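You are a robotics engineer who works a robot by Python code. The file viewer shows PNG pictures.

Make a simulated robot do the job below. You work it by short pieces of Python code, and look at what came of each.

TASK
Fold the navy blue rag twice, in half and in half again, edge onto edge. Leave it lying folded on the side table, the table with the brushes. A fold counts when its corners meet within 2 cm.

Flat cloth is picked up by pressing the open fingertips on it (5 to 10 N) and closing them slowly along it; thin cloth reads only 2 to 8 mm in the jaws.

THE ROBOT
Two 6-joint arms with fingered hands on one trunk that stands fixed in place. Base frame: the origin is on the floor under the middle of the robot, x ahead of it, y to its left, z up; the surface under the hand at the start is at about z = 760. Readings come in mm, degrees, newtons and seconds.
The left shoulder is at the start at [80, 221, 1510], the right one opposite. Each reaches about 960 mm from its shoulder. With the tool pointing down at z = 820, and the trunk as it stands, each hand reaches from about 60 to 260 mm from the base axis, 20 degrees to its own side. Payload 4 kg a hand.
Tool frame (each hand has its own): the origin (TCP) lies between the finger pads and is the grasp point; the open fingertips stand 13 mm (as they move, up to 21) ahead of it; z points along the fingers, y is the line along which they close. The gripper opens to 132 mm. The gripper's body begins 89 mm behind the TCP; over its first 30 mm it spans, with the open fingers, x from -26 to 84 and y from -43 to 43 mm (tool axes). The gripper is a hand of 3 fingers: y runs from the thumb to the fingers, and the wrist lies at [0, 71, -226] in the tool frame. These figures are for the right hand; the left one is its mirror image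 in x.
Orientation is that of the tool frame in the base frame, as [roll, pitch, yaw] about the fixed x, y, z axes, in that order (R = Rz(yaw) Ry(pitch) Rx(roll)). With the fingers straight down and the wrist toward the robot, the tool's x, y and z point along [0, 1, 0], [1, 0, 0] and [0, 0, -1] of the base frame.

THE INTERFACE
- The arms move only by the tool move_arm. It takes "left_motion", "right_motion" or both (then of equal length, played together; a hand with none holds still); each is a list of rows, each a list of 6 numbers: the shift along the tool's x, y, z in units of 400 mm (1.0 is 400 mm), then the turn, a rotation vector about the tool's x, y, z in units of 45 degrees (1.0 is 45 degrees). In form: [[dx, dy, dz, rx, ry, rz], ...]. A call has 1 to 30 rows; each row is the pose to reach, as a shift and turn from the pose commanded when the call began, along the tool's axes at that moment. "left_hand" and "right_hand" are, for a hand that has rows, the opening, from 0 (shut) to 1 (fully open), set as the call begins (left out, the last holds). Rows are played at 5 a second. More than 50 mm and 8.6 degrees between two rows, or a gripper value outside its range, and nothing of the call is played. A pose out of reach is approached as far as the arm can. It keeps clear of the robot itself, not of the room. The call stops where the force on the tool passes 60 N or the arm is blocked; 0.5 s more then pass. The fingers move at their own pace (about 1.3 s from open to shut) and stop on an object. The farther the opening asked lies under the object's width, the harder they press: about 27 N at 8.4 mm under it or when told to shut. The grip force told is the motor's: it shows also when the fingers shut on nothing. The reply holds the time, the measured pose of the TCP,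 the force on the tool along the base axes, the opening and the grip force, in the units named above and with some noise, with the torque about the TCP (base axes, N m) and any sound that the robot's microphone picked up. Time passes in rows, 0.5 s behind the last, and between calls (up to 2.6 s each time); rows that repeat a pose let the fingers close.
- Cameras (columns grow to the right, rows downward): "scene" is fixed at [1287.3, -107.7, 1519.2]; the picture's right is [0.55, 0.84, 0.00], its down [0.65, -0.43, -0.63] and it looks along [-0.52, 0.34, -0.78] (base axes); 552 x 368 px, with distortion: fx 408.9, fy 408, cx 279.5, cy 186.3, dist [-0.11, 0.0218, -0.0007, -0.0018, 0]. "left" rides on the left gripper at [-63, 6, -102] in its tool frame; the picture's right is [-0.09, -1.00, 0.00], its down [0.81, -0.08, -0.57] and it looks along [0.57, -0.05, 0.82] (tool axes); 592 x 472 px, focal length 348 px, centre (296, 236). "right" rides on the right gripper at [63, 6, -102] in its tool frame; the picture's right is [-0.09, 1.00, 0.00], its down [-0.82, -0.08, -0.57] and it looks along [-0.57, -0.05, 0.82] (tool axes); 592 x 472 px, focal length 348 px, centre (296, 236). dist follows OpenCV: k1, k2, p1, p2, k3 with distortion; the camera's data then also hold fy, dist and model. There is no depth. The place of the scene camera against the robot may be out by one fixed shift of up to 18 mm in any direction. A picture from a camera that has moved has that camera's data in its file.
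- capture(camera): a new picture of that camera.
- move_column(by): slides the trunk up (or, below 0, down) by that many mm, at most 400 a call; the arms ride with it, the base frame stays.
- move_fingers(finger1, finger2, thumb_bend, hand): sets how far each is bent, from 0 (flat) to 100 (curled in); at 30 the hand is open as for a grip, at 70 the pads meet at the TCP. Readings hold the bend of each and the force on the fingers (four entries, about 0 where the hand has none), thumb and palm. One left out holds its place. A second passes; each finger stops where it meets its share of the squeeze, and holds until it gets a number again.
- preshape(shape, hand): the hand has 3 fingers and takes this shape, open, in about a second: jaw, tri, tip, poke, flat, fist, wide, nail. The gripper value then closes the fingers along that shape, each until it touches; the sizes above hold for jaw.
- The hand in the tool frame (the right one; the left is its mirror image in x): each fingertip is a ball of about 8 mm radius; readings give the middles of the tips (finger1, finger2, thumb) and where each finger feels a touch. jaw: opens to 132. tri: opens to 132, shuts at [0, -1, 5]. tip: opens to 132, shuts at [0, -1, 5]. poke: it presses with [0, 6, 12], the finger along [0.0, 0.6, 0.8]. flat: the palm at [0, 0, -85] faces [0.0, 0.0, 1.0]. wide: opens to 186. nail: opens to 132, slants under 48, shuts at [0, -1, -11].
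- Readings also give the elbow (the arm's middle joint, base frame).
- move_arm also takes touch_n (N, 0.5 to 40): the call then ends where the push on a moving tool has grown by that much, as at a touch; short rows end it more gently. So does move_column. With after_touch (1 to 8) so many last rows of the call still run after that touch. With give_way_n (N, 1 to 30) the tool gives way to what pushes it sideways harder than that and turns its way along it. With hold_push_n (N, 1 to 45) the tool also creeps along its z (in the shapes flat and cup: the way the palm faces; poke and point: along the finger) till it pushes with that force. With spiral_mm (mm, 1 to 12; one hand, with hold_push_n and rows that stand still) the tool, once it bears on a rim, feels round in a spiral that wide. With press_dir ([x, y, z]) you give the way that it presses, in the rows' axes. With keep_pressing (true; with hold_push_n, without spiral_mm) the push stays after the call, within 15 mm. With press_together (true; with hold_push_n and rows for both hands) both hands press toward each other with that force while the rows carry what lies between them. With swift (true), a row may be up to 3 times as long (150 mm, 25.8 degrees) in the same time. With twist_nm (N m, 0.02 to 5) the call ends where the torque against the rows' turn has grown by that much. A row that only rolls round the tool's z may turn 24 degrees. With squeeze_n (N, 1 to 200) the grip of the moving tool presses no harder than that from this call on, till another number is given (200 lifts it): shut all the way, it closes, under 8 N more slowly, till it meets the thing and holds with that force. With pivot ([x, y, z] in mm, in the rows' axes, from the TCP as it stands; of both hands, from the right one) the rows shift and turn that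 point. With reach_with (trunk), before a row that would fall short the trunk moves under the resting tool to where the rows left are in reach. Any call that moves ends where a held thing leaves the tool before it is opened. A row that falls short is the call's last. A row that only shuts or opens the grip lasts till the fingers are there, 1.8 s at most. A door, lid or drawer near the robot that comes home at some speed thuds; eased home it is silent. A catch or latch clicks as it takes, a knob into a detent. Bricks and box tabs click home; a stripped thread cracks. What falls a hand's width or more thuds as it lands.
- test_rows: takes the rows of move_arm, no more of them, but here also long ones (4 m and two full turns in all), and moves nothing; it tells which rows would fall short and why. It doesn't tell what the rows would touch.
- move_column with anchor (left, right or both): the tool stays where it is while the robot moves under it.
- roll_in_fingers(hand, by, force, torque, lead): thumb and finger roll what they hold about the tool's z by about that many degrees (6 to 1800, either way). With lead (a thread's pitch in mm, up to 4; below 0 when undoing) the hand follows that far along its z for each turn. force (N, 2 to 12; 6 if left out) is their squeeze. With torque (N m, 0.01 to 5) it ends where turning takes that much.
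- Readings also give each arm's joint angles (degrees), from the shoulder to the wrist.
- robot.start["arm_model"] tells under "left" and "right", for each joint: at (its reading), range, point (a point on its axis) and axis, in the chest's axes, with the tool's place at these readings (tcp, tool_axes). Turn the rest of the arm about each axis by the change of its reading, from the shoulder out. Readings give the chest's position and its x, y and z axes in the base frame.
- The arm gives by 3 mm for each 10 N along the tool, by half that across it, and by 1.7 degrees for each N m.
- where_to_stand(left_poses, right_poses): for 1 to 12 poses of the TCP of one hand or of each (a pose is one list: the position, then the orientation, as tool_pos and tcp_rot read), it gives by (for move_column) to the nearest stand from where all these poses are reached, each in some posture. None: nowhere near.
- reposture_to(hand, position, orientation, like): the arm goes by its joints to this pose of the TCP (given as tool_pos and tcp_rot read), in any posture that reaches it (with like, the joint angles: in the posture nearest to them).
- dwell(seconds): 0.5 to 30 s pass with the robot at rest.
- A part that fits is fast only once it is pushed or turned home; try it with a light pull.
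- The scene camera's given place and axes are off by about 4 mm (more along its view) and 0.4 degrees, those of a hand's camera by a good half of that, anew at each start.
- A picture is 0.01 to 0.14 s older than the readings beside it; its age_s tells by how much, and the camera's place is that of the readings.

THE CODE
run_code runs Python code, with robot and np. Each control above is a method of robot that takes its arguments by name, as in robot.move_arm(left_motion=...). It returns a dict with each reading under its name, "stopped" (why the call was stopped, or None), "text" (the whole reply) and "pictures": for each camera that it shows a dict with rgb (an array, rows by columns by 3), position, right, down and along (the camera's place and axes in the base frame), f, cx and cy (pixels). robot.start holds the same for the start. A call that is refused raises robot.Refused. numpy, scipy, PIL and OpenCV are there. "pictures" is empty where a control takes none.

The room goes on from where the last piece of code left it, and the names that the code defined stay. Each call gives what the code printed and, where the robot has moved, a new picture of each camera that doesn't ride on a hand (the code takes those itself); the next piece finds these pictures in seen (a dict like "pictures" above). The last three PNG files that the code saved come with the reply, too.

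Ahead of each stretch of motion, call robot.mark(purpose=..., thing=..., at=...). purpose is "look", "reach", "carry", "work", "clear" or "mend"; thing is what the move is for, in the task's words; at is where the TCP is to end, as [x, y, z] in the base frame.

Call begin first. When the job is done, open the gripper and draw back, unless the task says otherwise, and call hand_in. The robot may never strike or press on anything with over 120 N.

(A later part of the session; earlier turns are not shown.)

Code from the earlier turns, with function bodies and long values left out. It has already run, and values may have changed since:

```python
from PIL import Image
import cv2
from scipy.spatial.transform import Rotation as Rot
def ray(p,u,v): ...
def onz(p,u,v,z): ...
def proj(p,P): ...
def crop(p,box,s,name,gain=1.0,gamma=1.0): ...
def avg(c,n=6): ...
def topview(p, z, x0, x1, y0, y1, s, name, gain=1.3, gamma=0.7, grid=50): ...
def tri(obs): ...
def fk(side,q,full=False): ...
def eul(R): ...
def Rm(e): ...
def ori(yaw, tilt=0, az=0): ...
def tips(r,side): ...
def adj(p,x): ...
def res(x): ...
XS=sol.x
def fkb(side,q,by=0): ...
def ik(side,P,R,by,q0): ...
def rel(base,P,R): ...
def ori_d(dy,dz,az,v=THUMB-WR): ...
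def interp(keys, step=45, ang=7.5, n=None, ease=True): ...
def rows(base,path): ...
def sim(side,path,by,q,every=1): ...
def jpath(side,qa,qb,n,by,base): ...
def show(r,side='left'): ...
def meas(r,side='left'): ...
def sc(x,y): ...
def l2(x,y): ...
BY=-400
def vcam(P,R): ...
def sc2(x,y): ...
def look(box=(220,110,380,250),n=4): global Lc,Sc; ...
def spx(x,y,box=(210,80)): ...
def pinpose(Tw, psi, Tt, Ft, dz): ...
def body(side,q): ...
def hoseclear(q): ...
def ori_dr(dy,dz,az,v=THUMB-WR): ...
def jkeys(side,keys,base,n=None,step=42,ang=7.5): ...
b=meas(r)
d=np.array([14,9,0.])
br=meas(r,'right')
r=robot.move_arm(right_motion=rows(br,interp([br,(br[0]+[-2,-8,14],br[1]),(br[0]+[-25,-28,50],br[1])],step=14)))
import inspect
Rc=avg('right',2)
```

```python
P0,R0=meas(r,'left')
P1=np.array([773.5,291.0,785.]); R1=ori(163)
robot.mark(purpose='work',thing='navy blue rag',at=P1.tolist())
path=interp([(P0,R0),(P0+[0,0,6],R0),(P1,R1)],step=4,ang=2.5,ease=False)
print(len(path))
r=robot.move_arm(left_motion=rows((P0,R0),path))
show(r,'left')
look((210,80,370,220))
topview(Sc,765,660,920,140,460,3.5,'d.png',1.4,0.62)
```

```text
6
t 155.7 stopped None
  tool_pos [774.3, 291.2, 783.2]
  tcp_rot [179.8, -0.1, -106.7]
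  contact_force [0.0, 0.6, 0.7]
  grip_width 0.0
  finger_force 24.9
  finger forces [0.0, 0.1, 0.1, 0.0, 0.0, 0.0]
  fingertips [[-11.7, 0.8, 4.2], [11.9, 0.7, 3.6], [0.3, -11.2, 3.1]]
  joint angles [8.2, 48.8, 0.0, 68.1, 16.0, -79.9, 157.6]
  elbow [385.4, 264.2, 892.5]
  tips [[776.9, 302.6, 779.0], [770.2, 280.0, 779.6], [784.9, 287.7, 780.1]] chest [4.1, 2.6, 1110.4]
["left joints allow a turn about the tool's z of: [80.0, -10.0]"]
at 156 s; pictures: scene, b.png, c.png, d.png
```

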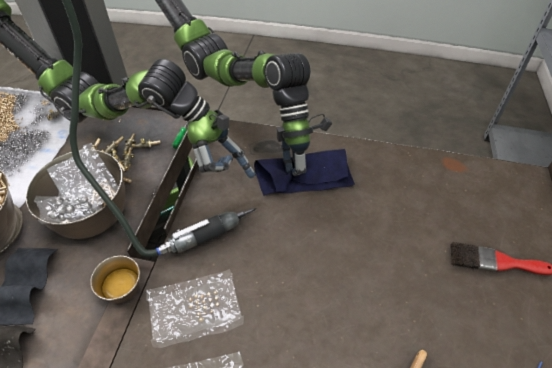

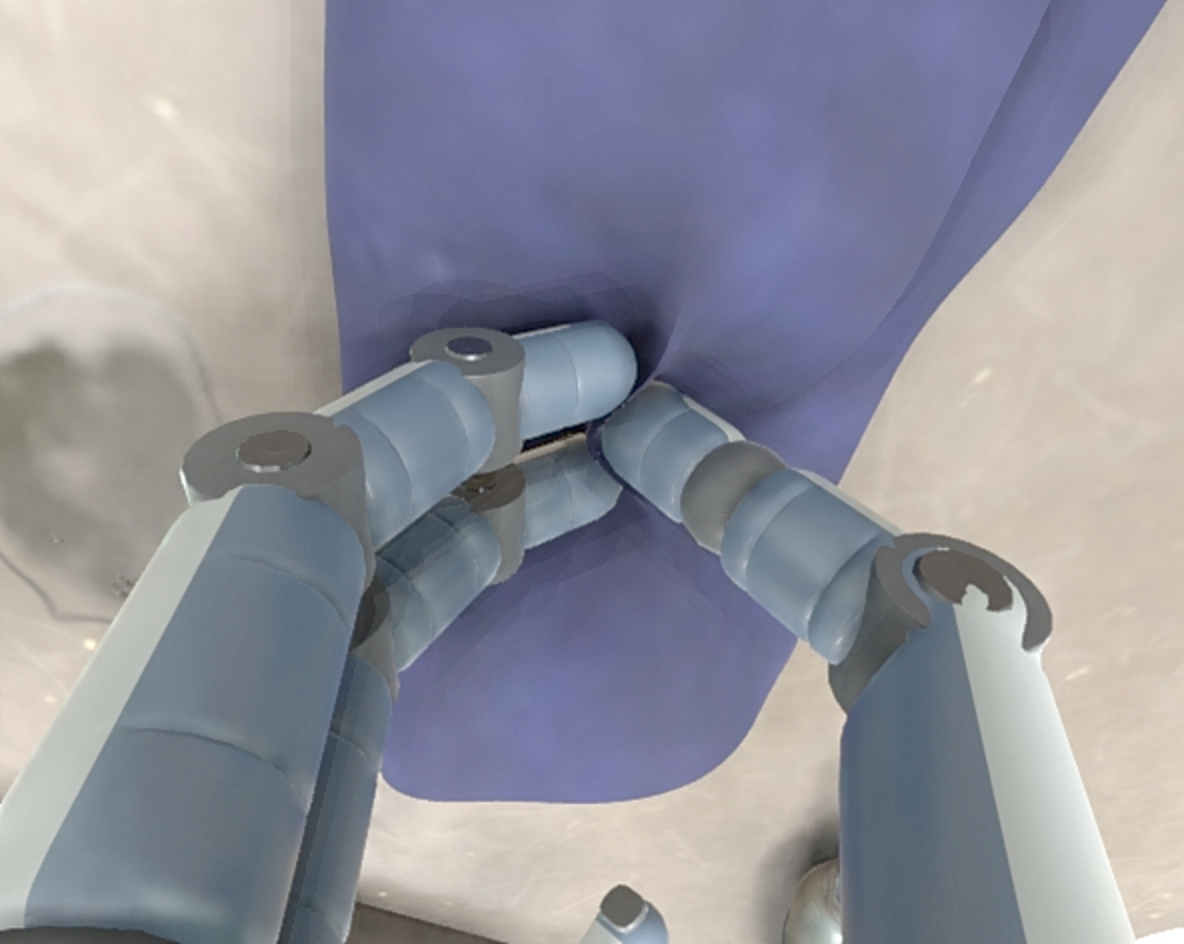

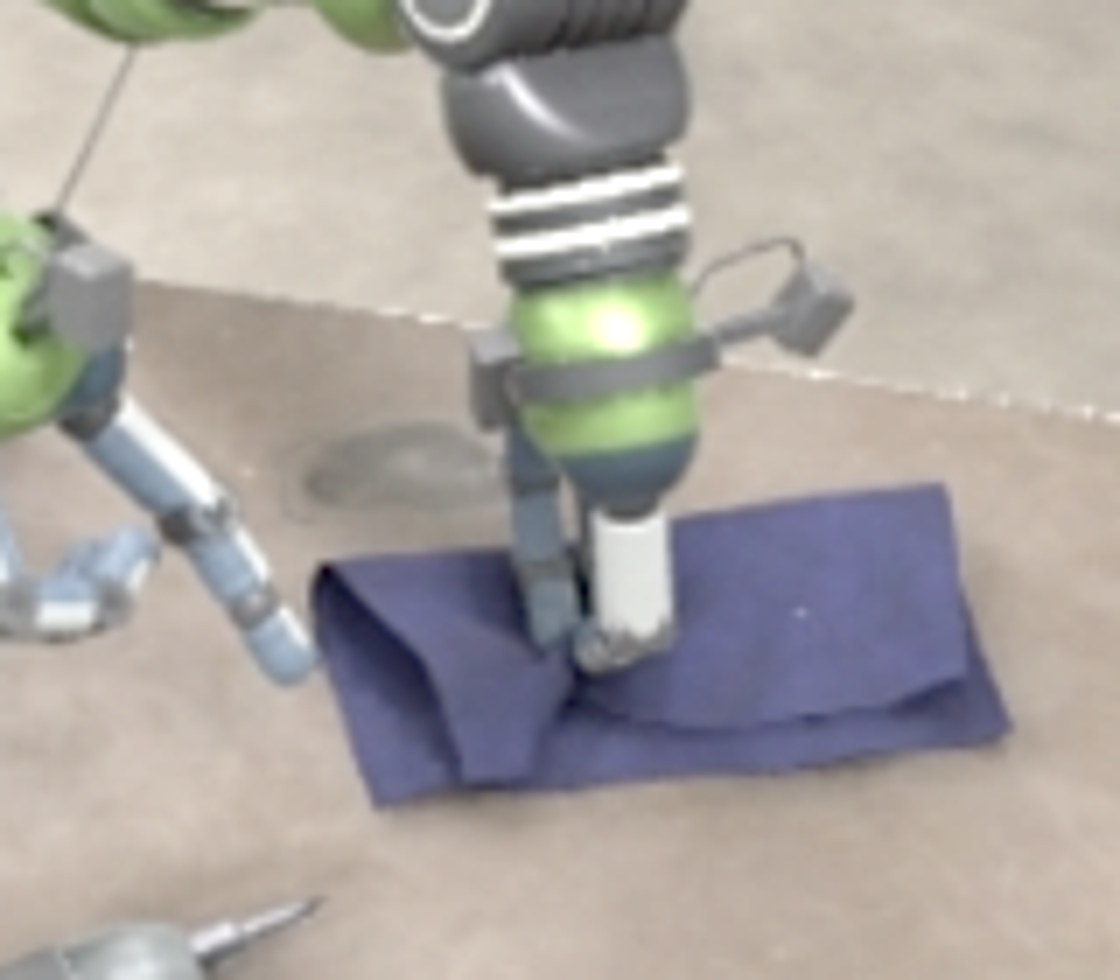

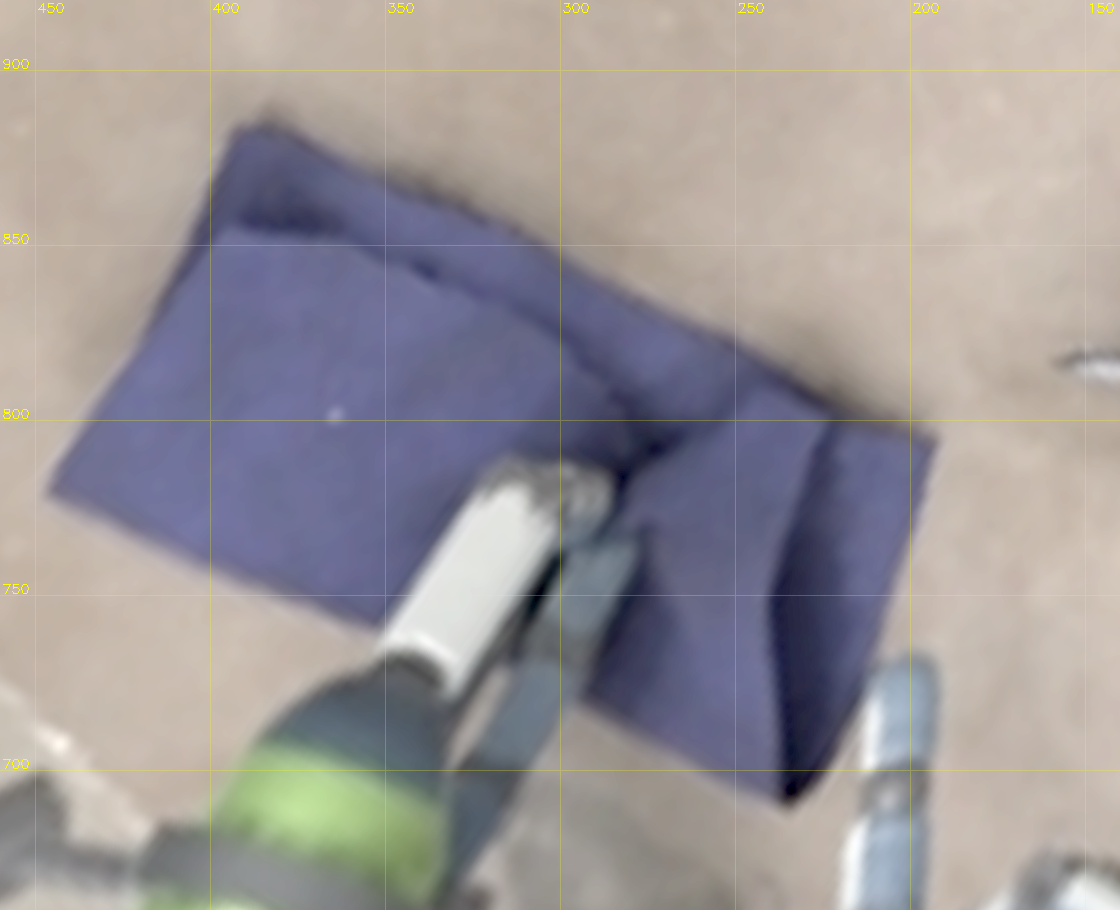

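```python
robot.mark(purpose='work',thing='navy blue rag',at=[774,291,778])
r=robot.move_arm(left_motion=[[0,0,2/400,0,0,0],[0,0,4/400,0,0,0],[0,0,4/400,0,0,0],[0,0,4/400,0,0,0]],hold_push_n=8)
show(r,'left'); print(r.get('left_finger_bend'), [k for k in r if 'bend' in k])
r=robot.move_fingers(thumb_bend=46,hand='left')
show(r,'left')
look((210,80,370,220))
topview(Sc,765,660,920,140,460,3.5,'d.png',1.4,0.62)
```

```text
t 156.7 stopped None
  tool_pos [773.9, 290.9, 776.6]
  tcp_rot [-180.0, -0.1, -106.7]
  contact_force [-0.4, 0.9, 8.3]
  grip_width 0.0
  finger_force 24.4
  finger forces [0.0, 0.0, 0.1, 0.0, 0.0, 0.1]
  fingertips [[-11.7, 0.8, 4.2], [12.1, 1.0, 4.1], [0.3, -11.2, 3.1]]
  joint angles [8.3, 48.4, 0.0, 67.4, 16.3, -78.8, 157.2]
  elbow [382.2, 263.1, 889.8]
  tips [[776.5, 302.3, 772.4], [769.5, 279.6, 772.5], [784.5, 287.4, 773.5]] chest [3.0, 1.7, 1108.2]
["left joints allow a turn about the tool's z of: [70.0, -10.0]"]
None ['left_bend', 'right_bend']
t 157.9 stopped None
  tool_pos [774.6, 290.7, 776.3]
  tcp_rot [-179.4, -0.2, -106.8]
  contact_force [-1.0, 0.7, 6.9]
  grip_width 19.8
  finger_force 0.1
  finger forces [0.0, 0.1, 0.0, 0.0, 0.0, 0.0]
  fingertips [[-12.1, -15.8, -5.3], [11.6, -18.1, -5.4], [0.3, -47.2, 4.0]]
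  joint angles [8.3, 48.1, 0.0, 67.8, 16.4, -78.6, 157.2]
  elbow [380.2, 268.9, 887.0]
  tips [[793.2, 297.8, 781.7], [788.5, 274.4, 781.9], [819.7, 276.7, 772.8]] chest [3.5, 0.5, 1110.7]
at 158 s; pictures: scene, b.png, c.png, d.png
```

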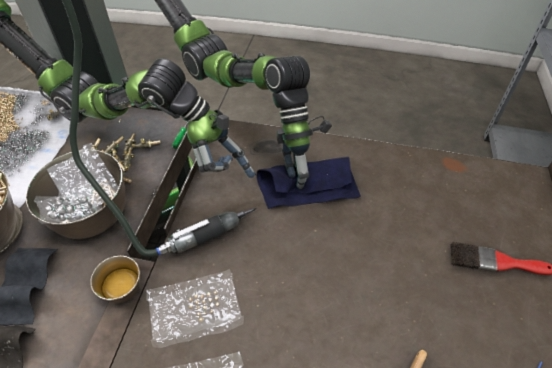

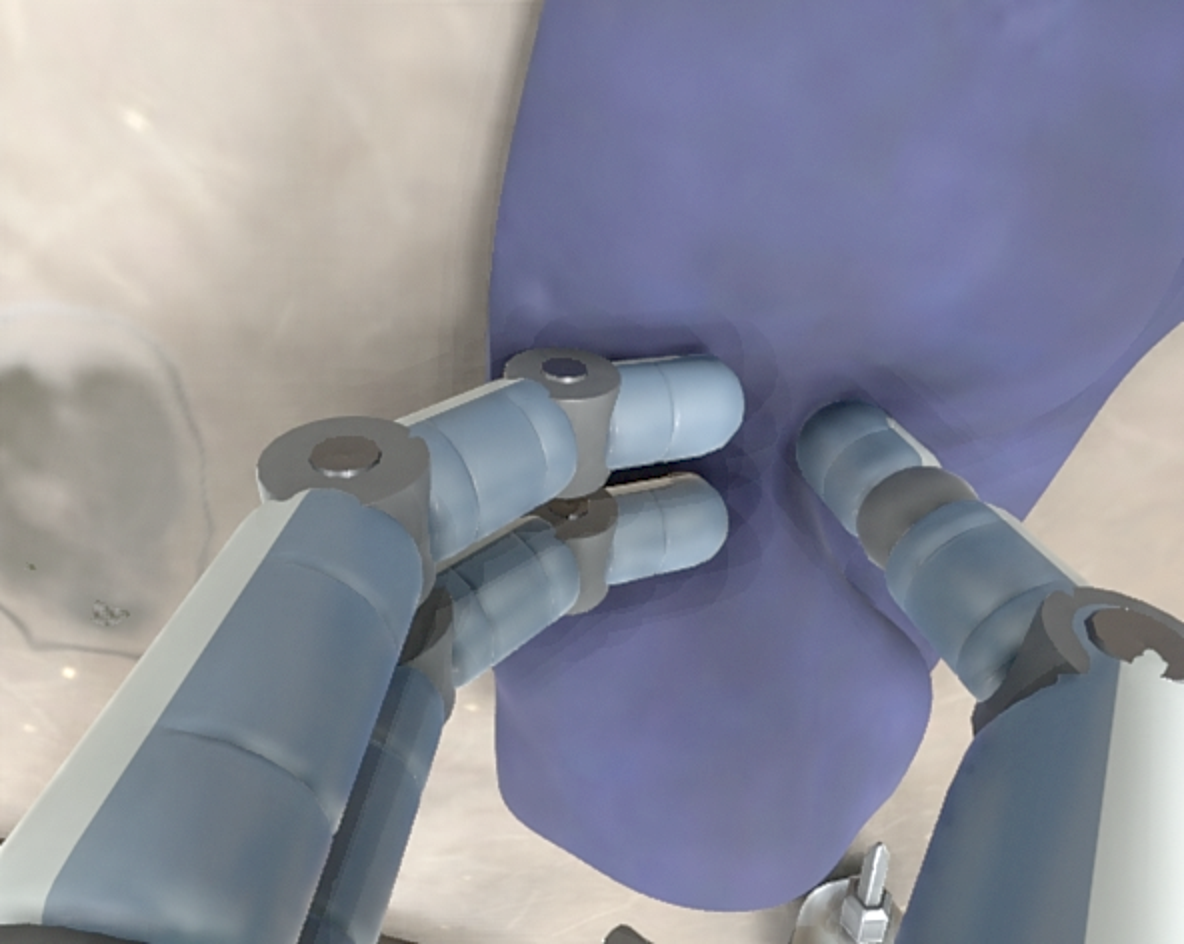

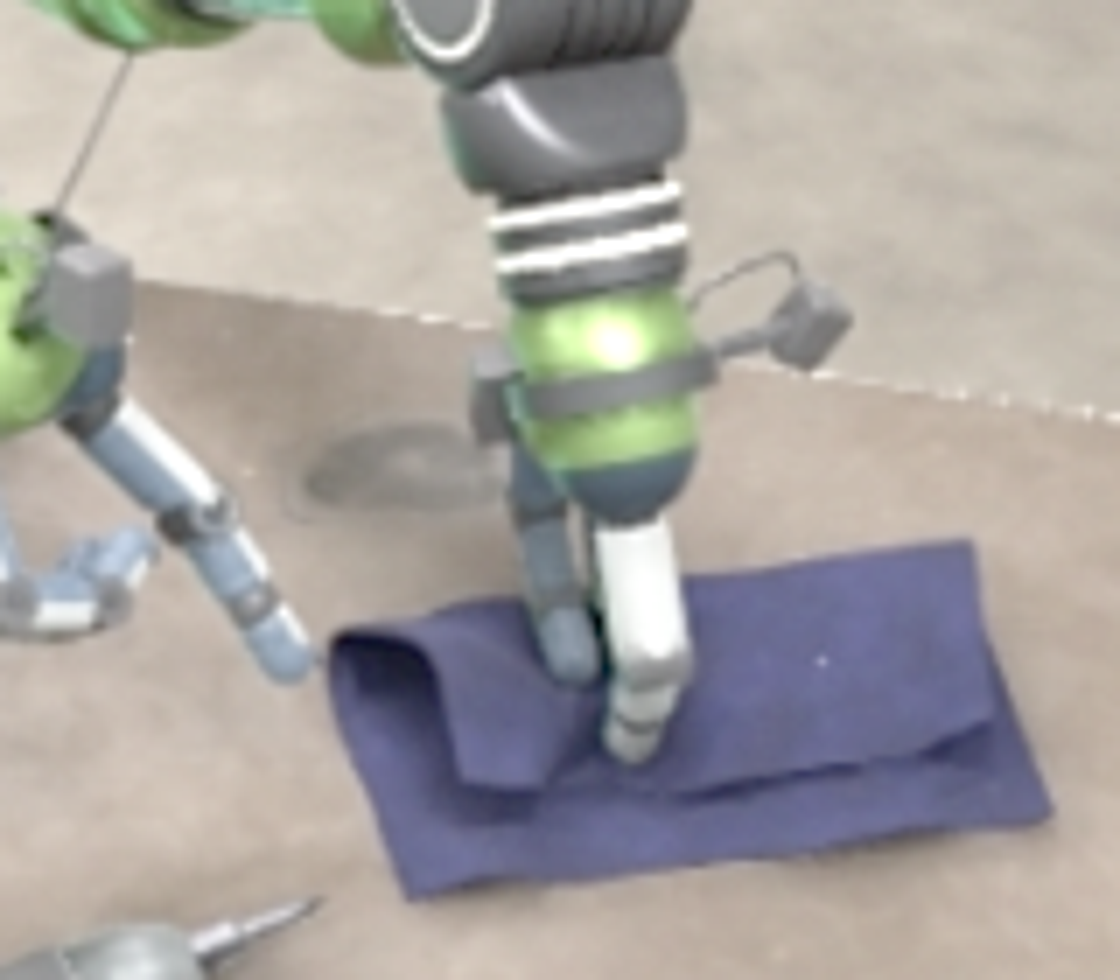

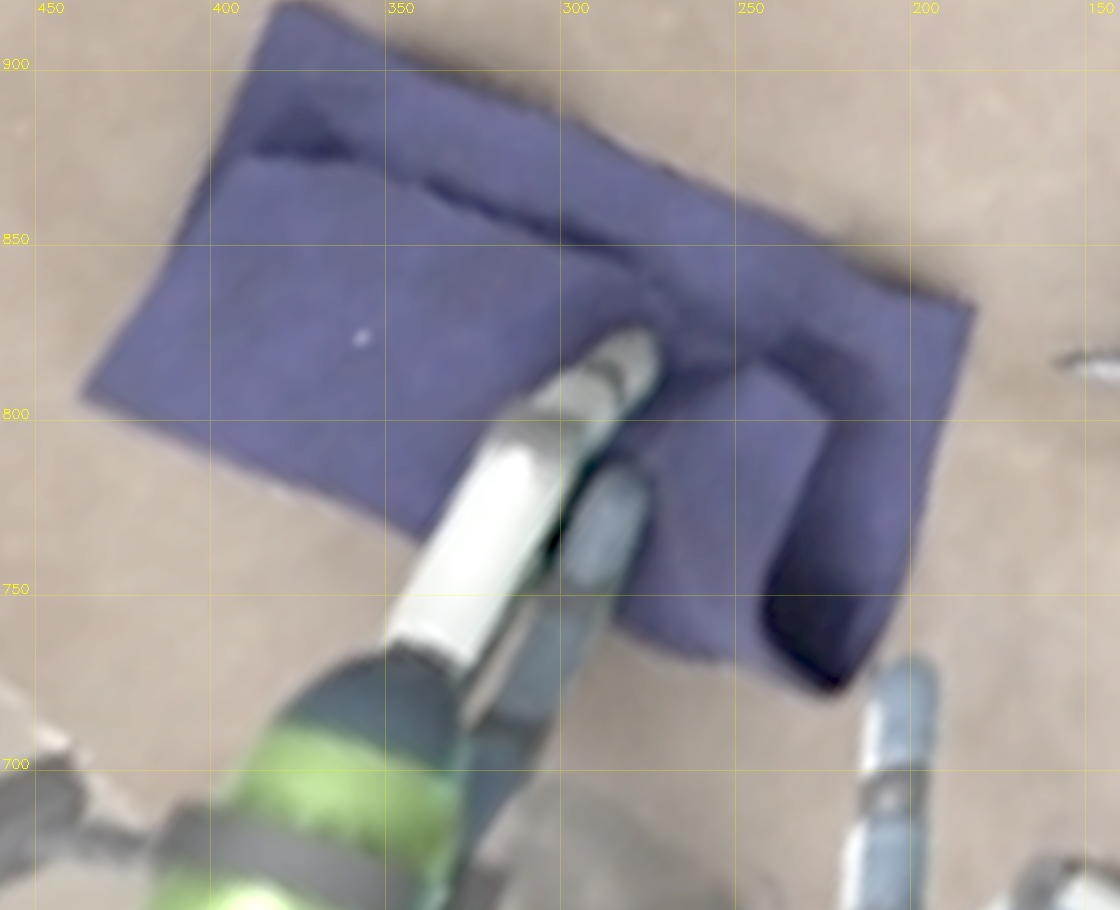

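```python
print(r['left_bend'], r['right_bend'])
Rc=avg('right',2); crop(Rc,(0,0,592,472),2,'a.png',1.25,0.62)
Lc=avg('left',4)
a=Lc['rgb'].astype(float); g=cv2.GaussianBlur(a.mean(2),(0,0),1.0)
g2=np.clip((g-15)/(70-15),0,1)
Image.fromarray((g2*255).astype(np.uint8)).resize((1184,944),Image.BICUBIC).save('b.png')
Sc=adj(avg('scene',10),XS); crop(Sc,(240,140,380,225),8,'c.png',1.7,0.7)
for nm,px,z in [('C',(407,897),762),('B',(1052,815),762),('A',(990,722),775),('D',(462,780),780),('loopL',(972,540),788),('loopR',(335,640),785),('mid top edge',(800,772),768),('mid bottom',(800,857),762)]:
    print(nm,onz(Sc,*spx(*px),z).round())
```

```text
[81.0, 82.0, 48.0] [100.0, 100.0, 30.0]
C [829. 183. 762.]
B [918. 382. 762.]
A [882. 382. 775.]
D [810. 217. 780.]
loopL [822. 421. 788.]
loopR [738. 212. 785.]
mid top edge [860. 319. 768.]
mid bottom [886. 300. 762.]
at 158 s; pictures: a.png, b.png, c.png
```

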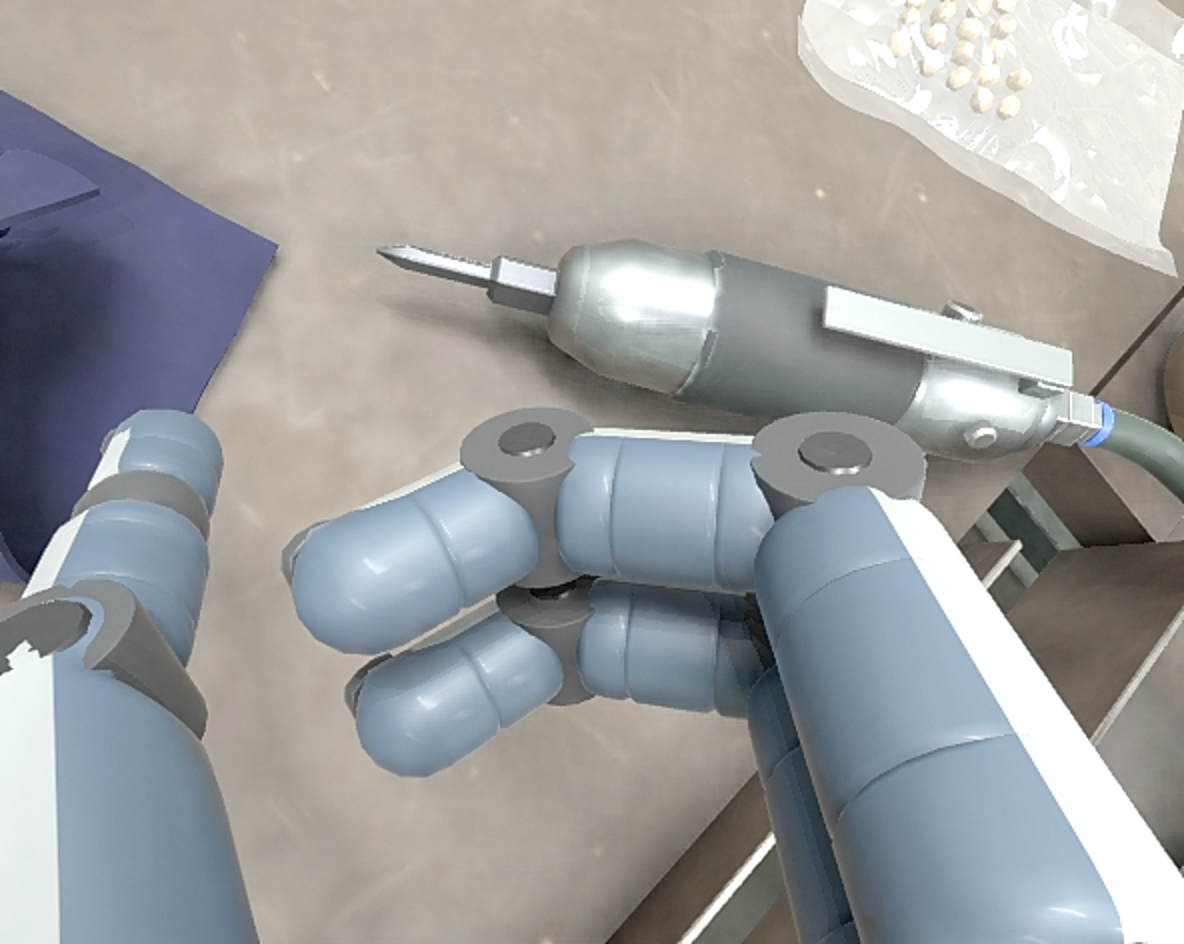

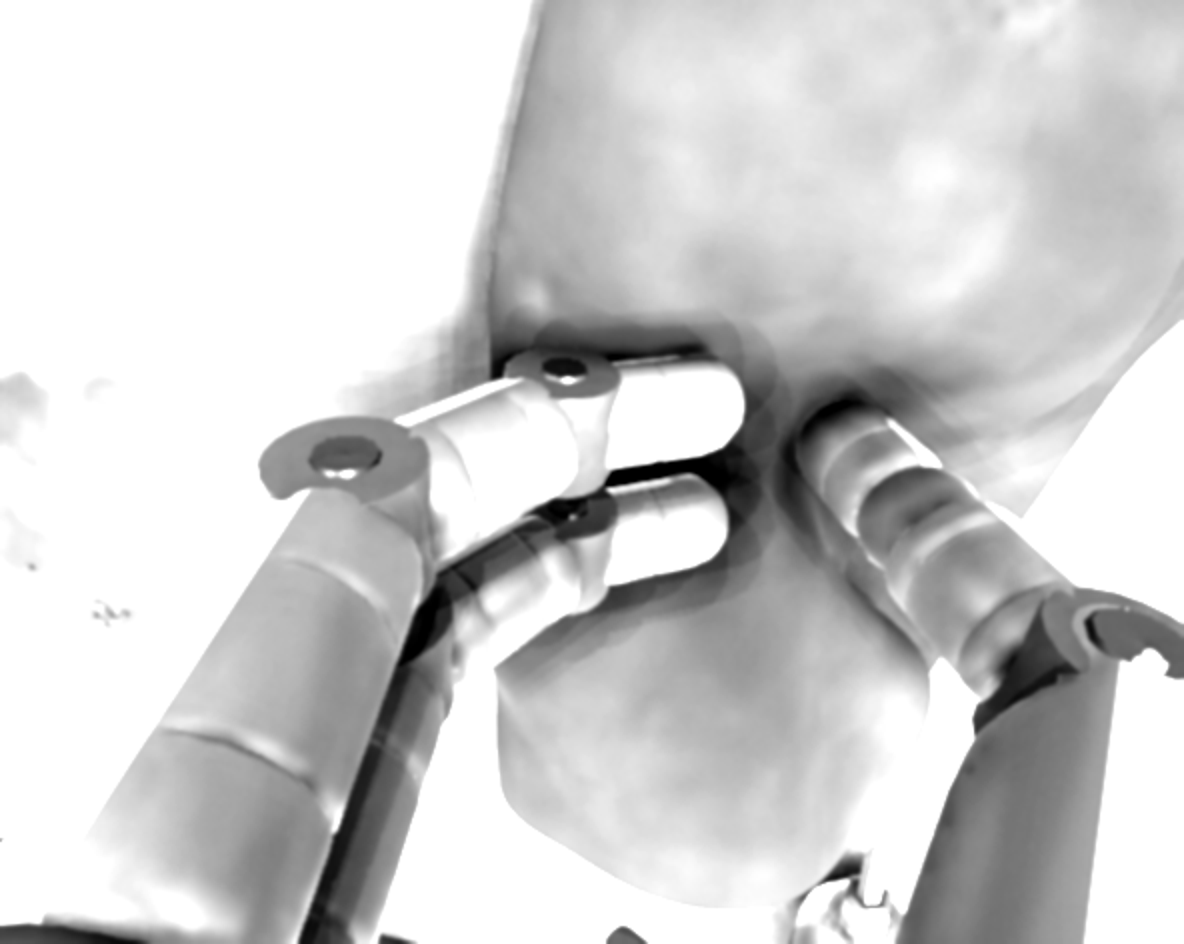

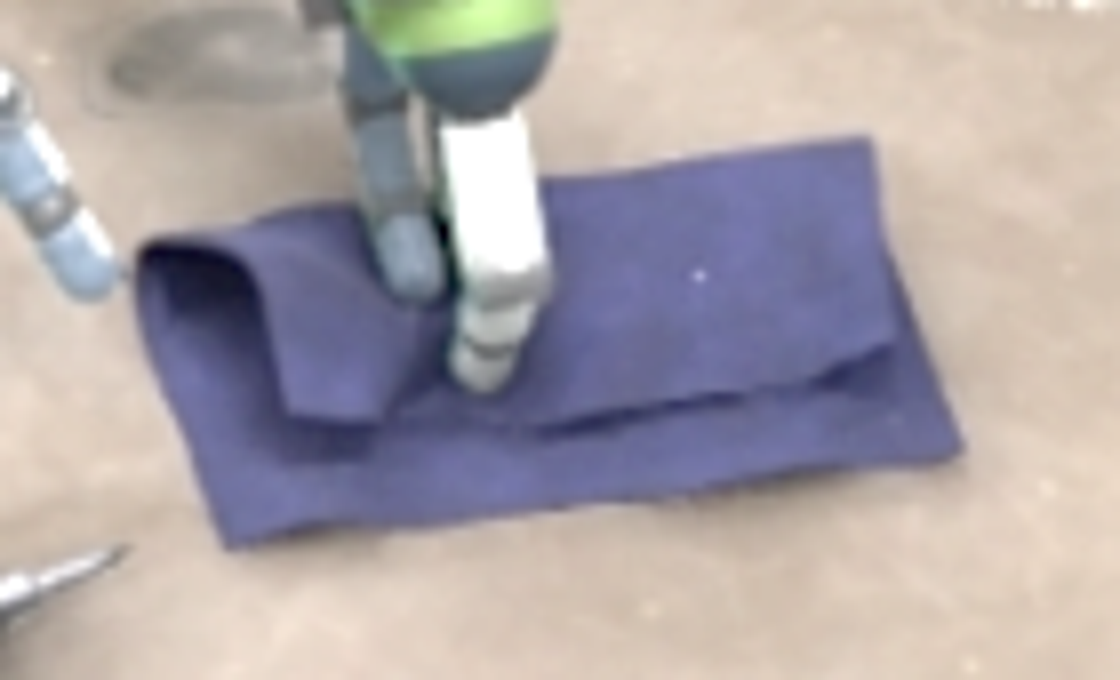

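```python
print('D',tri([(Sc,*spx(462,780)),(Rc,*l2(98,190))]))
qR=np.array(r['right_joint angles']); PR,RR=meas(r,'right')
print(fkb('right',qR,BY)[2].round(), hoseclear(qR))
for d in [(0,0,80),(0,-30,80),(0,-60,80),(20,-60,60),(20,-80,60),(-40,0,80),(-80,0,80),(-120,0,100),(-200,0,100),(-260,0,120),(-300,0,120),(-340,0,120)]:
    q,e=ik('right',PR+d,RR,BY,qR); pts=fkb('right',q,BY)[2]
    print(d,q.round(),round(e,1),hoseclear(q),'elbow',pts[3].round(),'wrist',pts[5].round())
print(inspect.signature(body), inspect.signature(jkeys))
S0=avg('scene',2); crop(S0,(0,0,552,368),2,'a.png',1.3,0.7)
```

```text
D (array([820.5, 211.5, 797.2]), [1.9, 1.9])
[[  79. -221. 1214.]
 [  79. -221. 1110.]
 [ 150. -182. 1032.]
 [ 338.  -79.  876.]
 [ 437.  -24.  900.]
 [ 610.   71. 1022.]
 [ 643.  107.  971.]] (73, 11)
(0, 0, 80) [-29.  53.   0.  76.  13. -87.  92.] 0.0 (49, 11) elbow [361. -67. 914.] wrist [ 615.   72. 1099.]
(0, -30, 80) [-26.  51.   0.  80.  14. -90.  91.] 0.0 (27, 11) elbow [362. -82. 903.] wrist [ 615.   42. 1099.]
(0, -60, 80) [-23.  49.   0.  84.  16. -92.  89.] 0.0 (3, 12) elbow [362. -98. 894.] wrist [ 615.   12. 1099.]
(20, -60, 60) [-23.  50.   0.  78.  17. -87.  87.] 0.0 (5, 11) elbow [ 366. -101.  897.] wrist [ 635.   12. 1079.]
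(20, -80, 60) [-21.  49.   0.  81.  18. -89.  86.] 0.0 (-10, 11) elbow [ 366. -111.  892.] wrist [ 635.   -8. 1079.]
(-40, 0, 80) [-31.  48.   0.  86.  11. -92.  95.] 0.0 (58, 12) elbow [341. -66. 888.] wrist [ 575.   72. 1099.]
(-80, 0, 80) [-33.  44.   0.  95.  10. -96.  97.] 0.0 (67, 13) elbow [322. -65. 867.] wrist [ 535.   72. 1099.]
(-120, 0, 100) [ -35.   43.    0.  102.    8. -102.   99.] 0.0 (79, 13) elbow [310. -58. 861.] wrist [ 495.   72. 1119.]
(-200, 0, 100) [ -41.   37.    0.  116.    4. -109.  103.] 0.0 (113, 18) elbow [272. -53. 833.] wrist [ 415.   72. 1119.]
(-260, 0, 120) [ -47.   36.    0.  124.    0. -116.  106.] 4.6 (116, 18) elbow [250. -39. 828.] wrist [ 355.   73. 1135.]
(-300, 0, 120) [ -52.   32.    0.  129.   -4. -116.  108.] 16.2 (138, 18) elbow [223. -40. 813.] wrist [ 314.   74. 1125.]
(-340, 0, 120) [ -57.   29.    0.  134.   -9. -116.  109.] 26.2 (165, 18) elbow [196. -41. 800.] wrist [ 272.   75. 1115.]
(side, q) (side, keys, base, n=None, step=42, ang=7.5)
at 158 s; pictures: a.png
```

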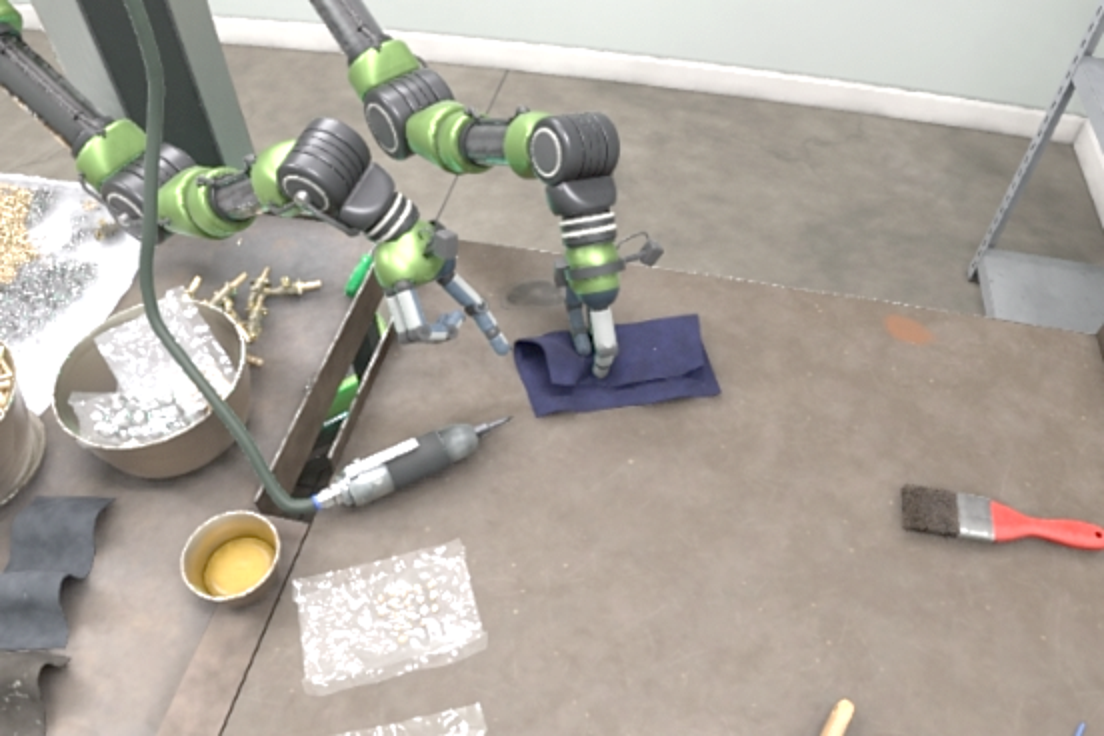

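```python
P0,R0=meas(r,'left'); qL=np.array(r['left_joint angles'])
Tt=np.array(r['left_fingertips'][2]); T0=P0+R0@Tt
T1=np.array([748,247,T0[2]]); R1=Rot.from_euler('z',12,degrees=True).as_matrix()@R0; P1=T1-R1@Tt
pl=interp([(P0,R0),(P1,R1)],step=16,ang=4)
sim('left',pl,BY,qL,3)
pr=interp([(PR,RR),(PR+[-25,-15,70],RR)],n=len(pl))
q=sim('right',pr,BY,qR,8); print(hoseclear(q),len(pl))
t=robot.test_rows(left_motion=rows((P0,R0),pl),right_motion=rows((PR,RR),pr)); print(t['text'])
```

```text
0 [770. 288. 776.] [  8.  48.   0.  68.  16. -78. 158.] err 0.0 elbow [379. 264. 886.] wrist [ 700.  309. 1001.]
3 [738. 271. 776.] [  6.  42.   0.  79.  11. -82. 165.] err 0.0 elbow [356. 251. 856.] wrist [ 666.  285. 1001.]
6 [705. 253. 776.] [  4.  37.   0.  89.   7. -86. 172.] err 1.3 elbow [333. 240. 833.] wrist [ 632.  262. 1001.]
7 [701. 251. 776.] [  4.  36.   0.  90.   6. -86. 172.] err 5.5 elbow [330. 239. 830.] wrist [ 628.  260. 1001.]
0 [768. 109. 848.] [-29.  46.   0.  75.  13. -79.  90.] err 0.0 elbow [340. -78. 879.] wrist [ 614.   71. 1023.]
7 [744.  94. 914.] [-29.  48.   0.  84.  13. -90.  93.] err 0.0 elbow [346. -76. 887.] wrist [ 590.   57. 1089.]
(46, 12) 8
every row is in reach
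left fingertips at the last pose, as now bent (base frame): [[716.0, 262.0, 779.0], [717.0, 237.0, 780.0], [747.0, 247.0, 770.0]]
right fingertips at the last pose, as now bent (base frame): [[717.0, 125.0, 945.0], [701.0, 118.0, 929.0], [737.0, 165.0, 888.0]]
at 158 s; pictures: scene
```

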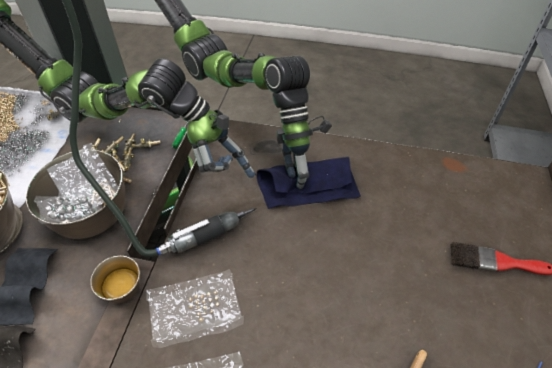

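```python
R1=Rot.from_euler('z',9,degrees=True).as_matrix()@R0; P1=T1-R1@Tt+[0,0,0.5]
pl=interp([(P0,R0),(P1,R1)],step=16,ang=4)
pr=interp([(PR,RR),(PR+[-25,-15,70],RR)],n=len(pl))
robot.mark(purpose='mend',thing='navy blue rag',at=P1.round().tolist())
r=robot.move_arm(left_motion=rows((P0,R0),pl),right_motion=rows((PR,RR),pr))
show(r,'left');show(r,'right')
BOX=(205,75,365,215)
look(BOX)
topview(Sc,765,620,880,110,430,3.5,'d.png',1.4,0.62)
```

```text
t 160.3 stopped None
  tool_pos [701.4, 254.8, 776.2]
  tcp_rot [-179.1, -0.1, -98.3]
  contact_force [0.8, 0.2, 4.4]
  grip_width 22.3
  finger_force 0.0
  finger forces [0.0, 0.0, 0.0, 0.0, 0.0, 0.0]
  fingertips [[-12.1, -15.8, -5.3], [11.6, -18.1, -5.4], [0.4, -50.0, 3.8]]
  joint angles [4.5, 35.7, 0.0, 91.1, 8.2, -86.5, 169.7]
  elbow [332.8, 241.0, 827.0]
  tips [[718.7, 264.5, 781.7], [717.6, 240.7, 781.9], [750.9, 247.2, 773.2]] chest [3.6, 0.4, 1110.7]
["left joints allow a turn about the tool's z of: [80.0, 0.0]", "right joints allow a turn about the tool's z of: [70.0, -40.0]"]
t 160.3 stopped None
  tool_pos [742.9, 95.1, 915.1]
  tcp_rot [155.1, -41.4, 25.0]
  contact_force [0.5, -0.4, -0.5]
  grip_width 57.5
  finger_force 0.1
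  finger forces [0.0, 0.0, 0.1, 0.0, 0.1, 0.0]
  fingertips [[12.0, -21.7, -44.1], [-12.0, -22.1, -43.8], [0.1, -75.0, 3.7]]
  joint angles [-28.7, 47.5, 0.0, 85.8, 12.5, -91.1, 93.0]
  elbow [344.2, -73.8, 883.6]
  tips [[716.4, 124.9, 946.2], [700.2, 117.7, 930.0], [735.8, 165.1, 889.0]] chest [3.6, 0.4, 1110.7]
["left joints allow a turn about the tool's z of: [80.0, 0.0]", "right joints allow a turn about the tool's z of: [70.0, -40.0]"]
at 160 s; pictures: scene, b.png, c.png, d.png
```

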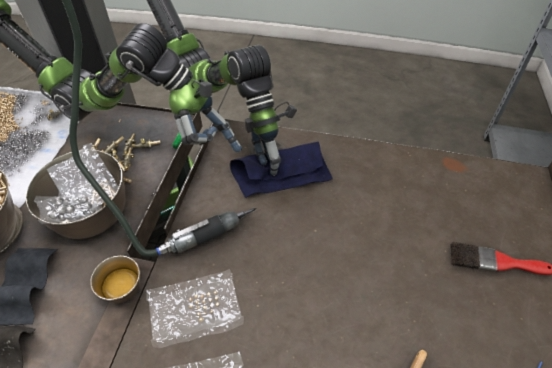

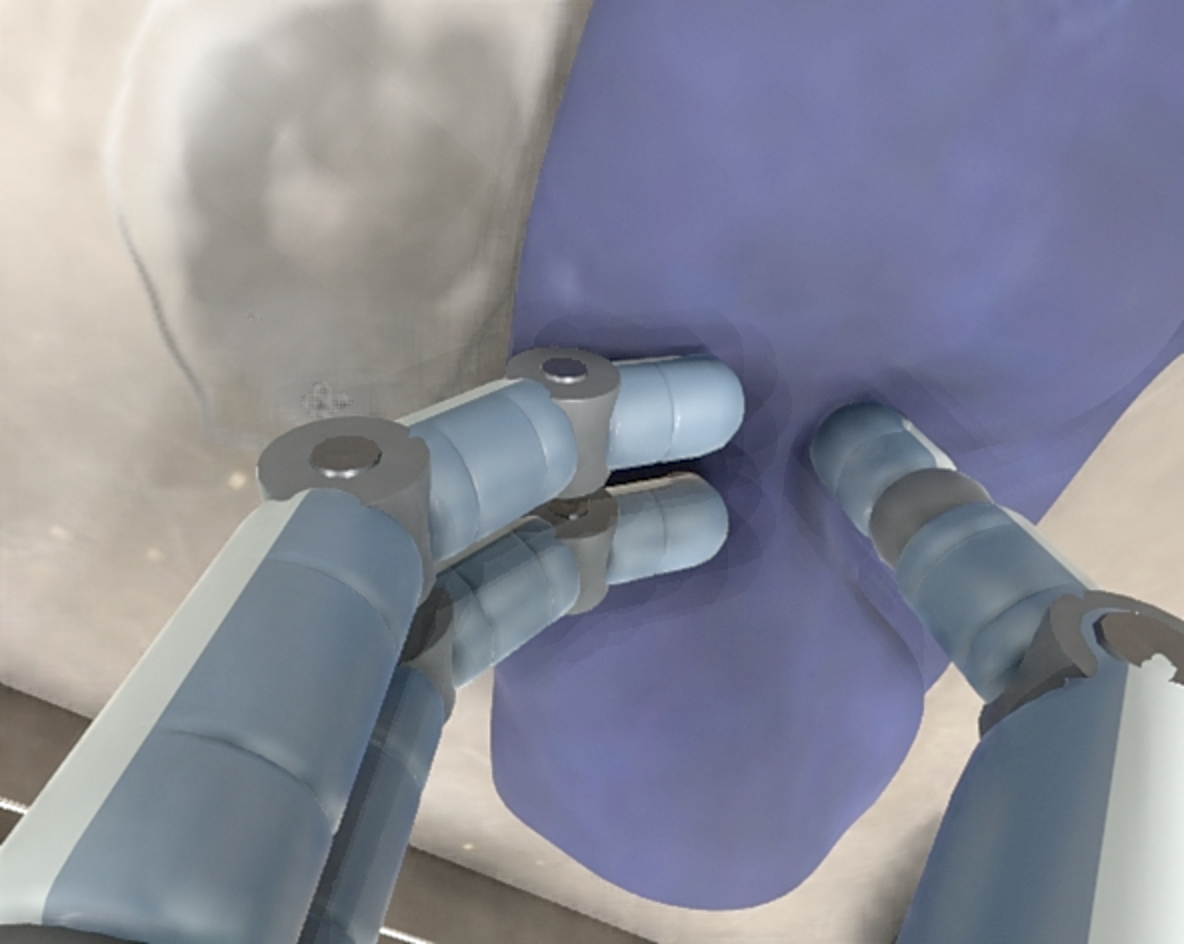

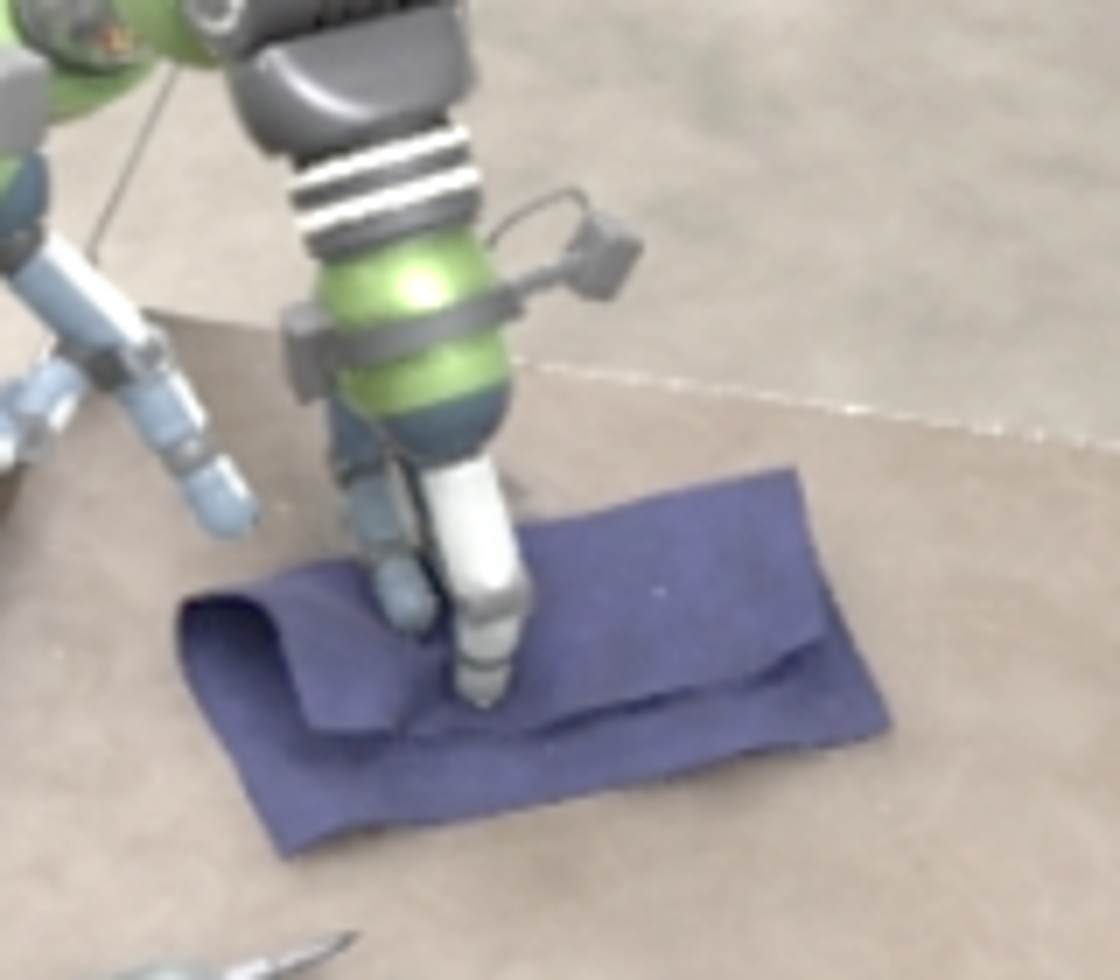

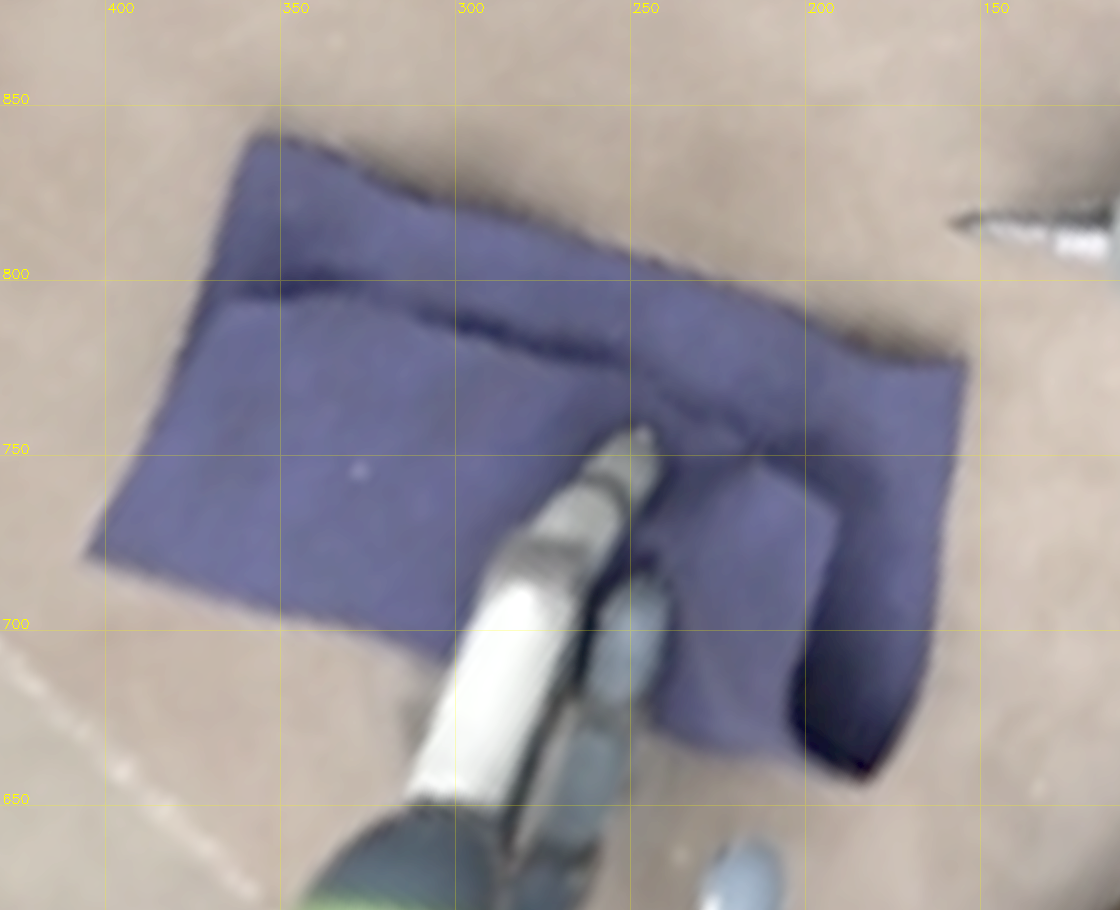

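```python
P0,R0=meas(r,'left'); qL=np.array(r['left_joint angles'])
Tt=np.array(r['left_fingertips'][2]); T0=P0+R0@Tt
def tiltR(psi,deg): return ori(psi)@Rot.from_euler('x',-deg,degrees=True).as_matrix()   # fingers higher than the thumb
print('fingers dz check',(tiltR(171.7,20)@np.array([0,100,0])).round(1))
path=[]
for a in [5,12,19,22]:
    R=tiltR(171.7,a); path.append((T0+[0,0,-0.3]-R@Tt,R))
q=sim('left',path,BY,qL)
for uv in [(515,300),(523,230),(545,140)]:
    print('nose',onz(Lc,*l2(*uv),776).round(),onz(Lc,*l2(*uv),782).round())
for uv in [(1040,522),(1080,467),(1130,398),(1180,355)]:
    print('edge',onz(Lc,*l2(*uv),762).round(),onz(Lc,*l2(*uv),766).round())
```

```text
fingers dz check [-93.   13.6  34.2]
0 [702. 255. 781.] [  4.  40.   0.  84.   7. -90. 170.] err 0.0 elbow [350. 240. 849.] wrist [ 652.  262. 1012.]
1 [703. 255. 787.] [  3.  45.   0.  77.   6. -94. 170.] err 0.0 elbow [372. 239. 873.] wrist [ 681.  258. 1022.]
2 [705. 254. 793.] [  3.  51.   0.  67.   4. -97. 170.] err 0.0 elbow [393. 237. 902.] wrist [ 712.  253. 1029.]
3 [706. 254. 795.] [  3.  53.   0.  63.   3. -98. 170.] err 0.0 elbow [401. 236. 915.] wrist [ 725.  251. 1031.]
nose [689. 279. 776.] [690. 281. 782.]
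nose [692. 289. 776.] [692. 291. 782.]
nose [696. 301. 776.] [696. 302. 782.]
edge [794. 218. 762.] [791. 222. 766.]
edge [797. 232. 762.] [794. 235. 766.]
edge [801. 248. 762.] [798. 250. 766.]
edge [807. 256. 762.] [803. 259. 766.]
at 160 s; pictures: none, as the robot has not moved
```

```python
robot.mark(purpose='mend',thing='navy blue rag',at=path[-1][0].round().tolist())
r=robot.move_arm(left_motion=rows((P0,R0),path))
show(r,'left')
r=robot.move_fingers(finger1=30,finger2=30,thumb_bend=46,hand='left')
show(r,'left')
look(BOX)
```

```text
t 161.6 stopped stopped in row 4 (left hand): the held thing left the tool; the commanded pose is now the measured one
  tool_pos [706.0, 252.7, 791.6]
  tcp_rot [162.6, -0.3, -98.0]
  contact_force [0.5, -0.3, 1.7]
  grip_width 21.1
  finger_force 0.1
  finger forces [0.0, 0.1, 0.0, 0.0, 0.0, 0.0]
  fingertips [[-12.1, -15.8, -5.3], [11.6, -18.1, -5.4], [-0.5, -48.4, 4.0]]
  joint angles [3.0, 49.1, 0.0, 70.8, 4.5, -97.5, 170.5]
  elbow [385.8, 235.8, 892.8]
  tips [[724.2, 262.4, 791.9], [723.1, 238.6, 791.4], [750.6, 246.8, 773.3]] chest [3.8, 0.8, 1110.6]
["left joints allow a turn about the tool's z of: [70.0, 0.0]", 'stopped in row 4 (left hand): the held thing left the tool; the commanded pose is now the measured one']
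t 162.9 stopped None
  tool_pos [706.3, 252.8, 791.6]
  tcp_rot [162.6, -0.3, -98.0]
  contact_force [-0.4, -0.9, 0.9]
  grip_width 76.6
  finger_force 0.1
  finger forces [0.0, 0.0, 0.1, 0.1, 0.0, 0.0]
  fingertips [[-12.8, 42.7, 11.6], [11.4, 39.5, 11.5], [-0.5, -48.4, 4.0]]
  joint angles [3.0, 49.1, 0.0, 70.8, 4.4, -97.5, 170.5]
  elbow [387.5, 234.8, 895.0]
  tips [[664.3, 271.6, 793.2], [664.0, 247.2, 792.5], [750.9, 246.9, 773.3]] chest [3.9, 1.8, 1110.1]
at 163 s; pictures: scene, b.png, c.png
```

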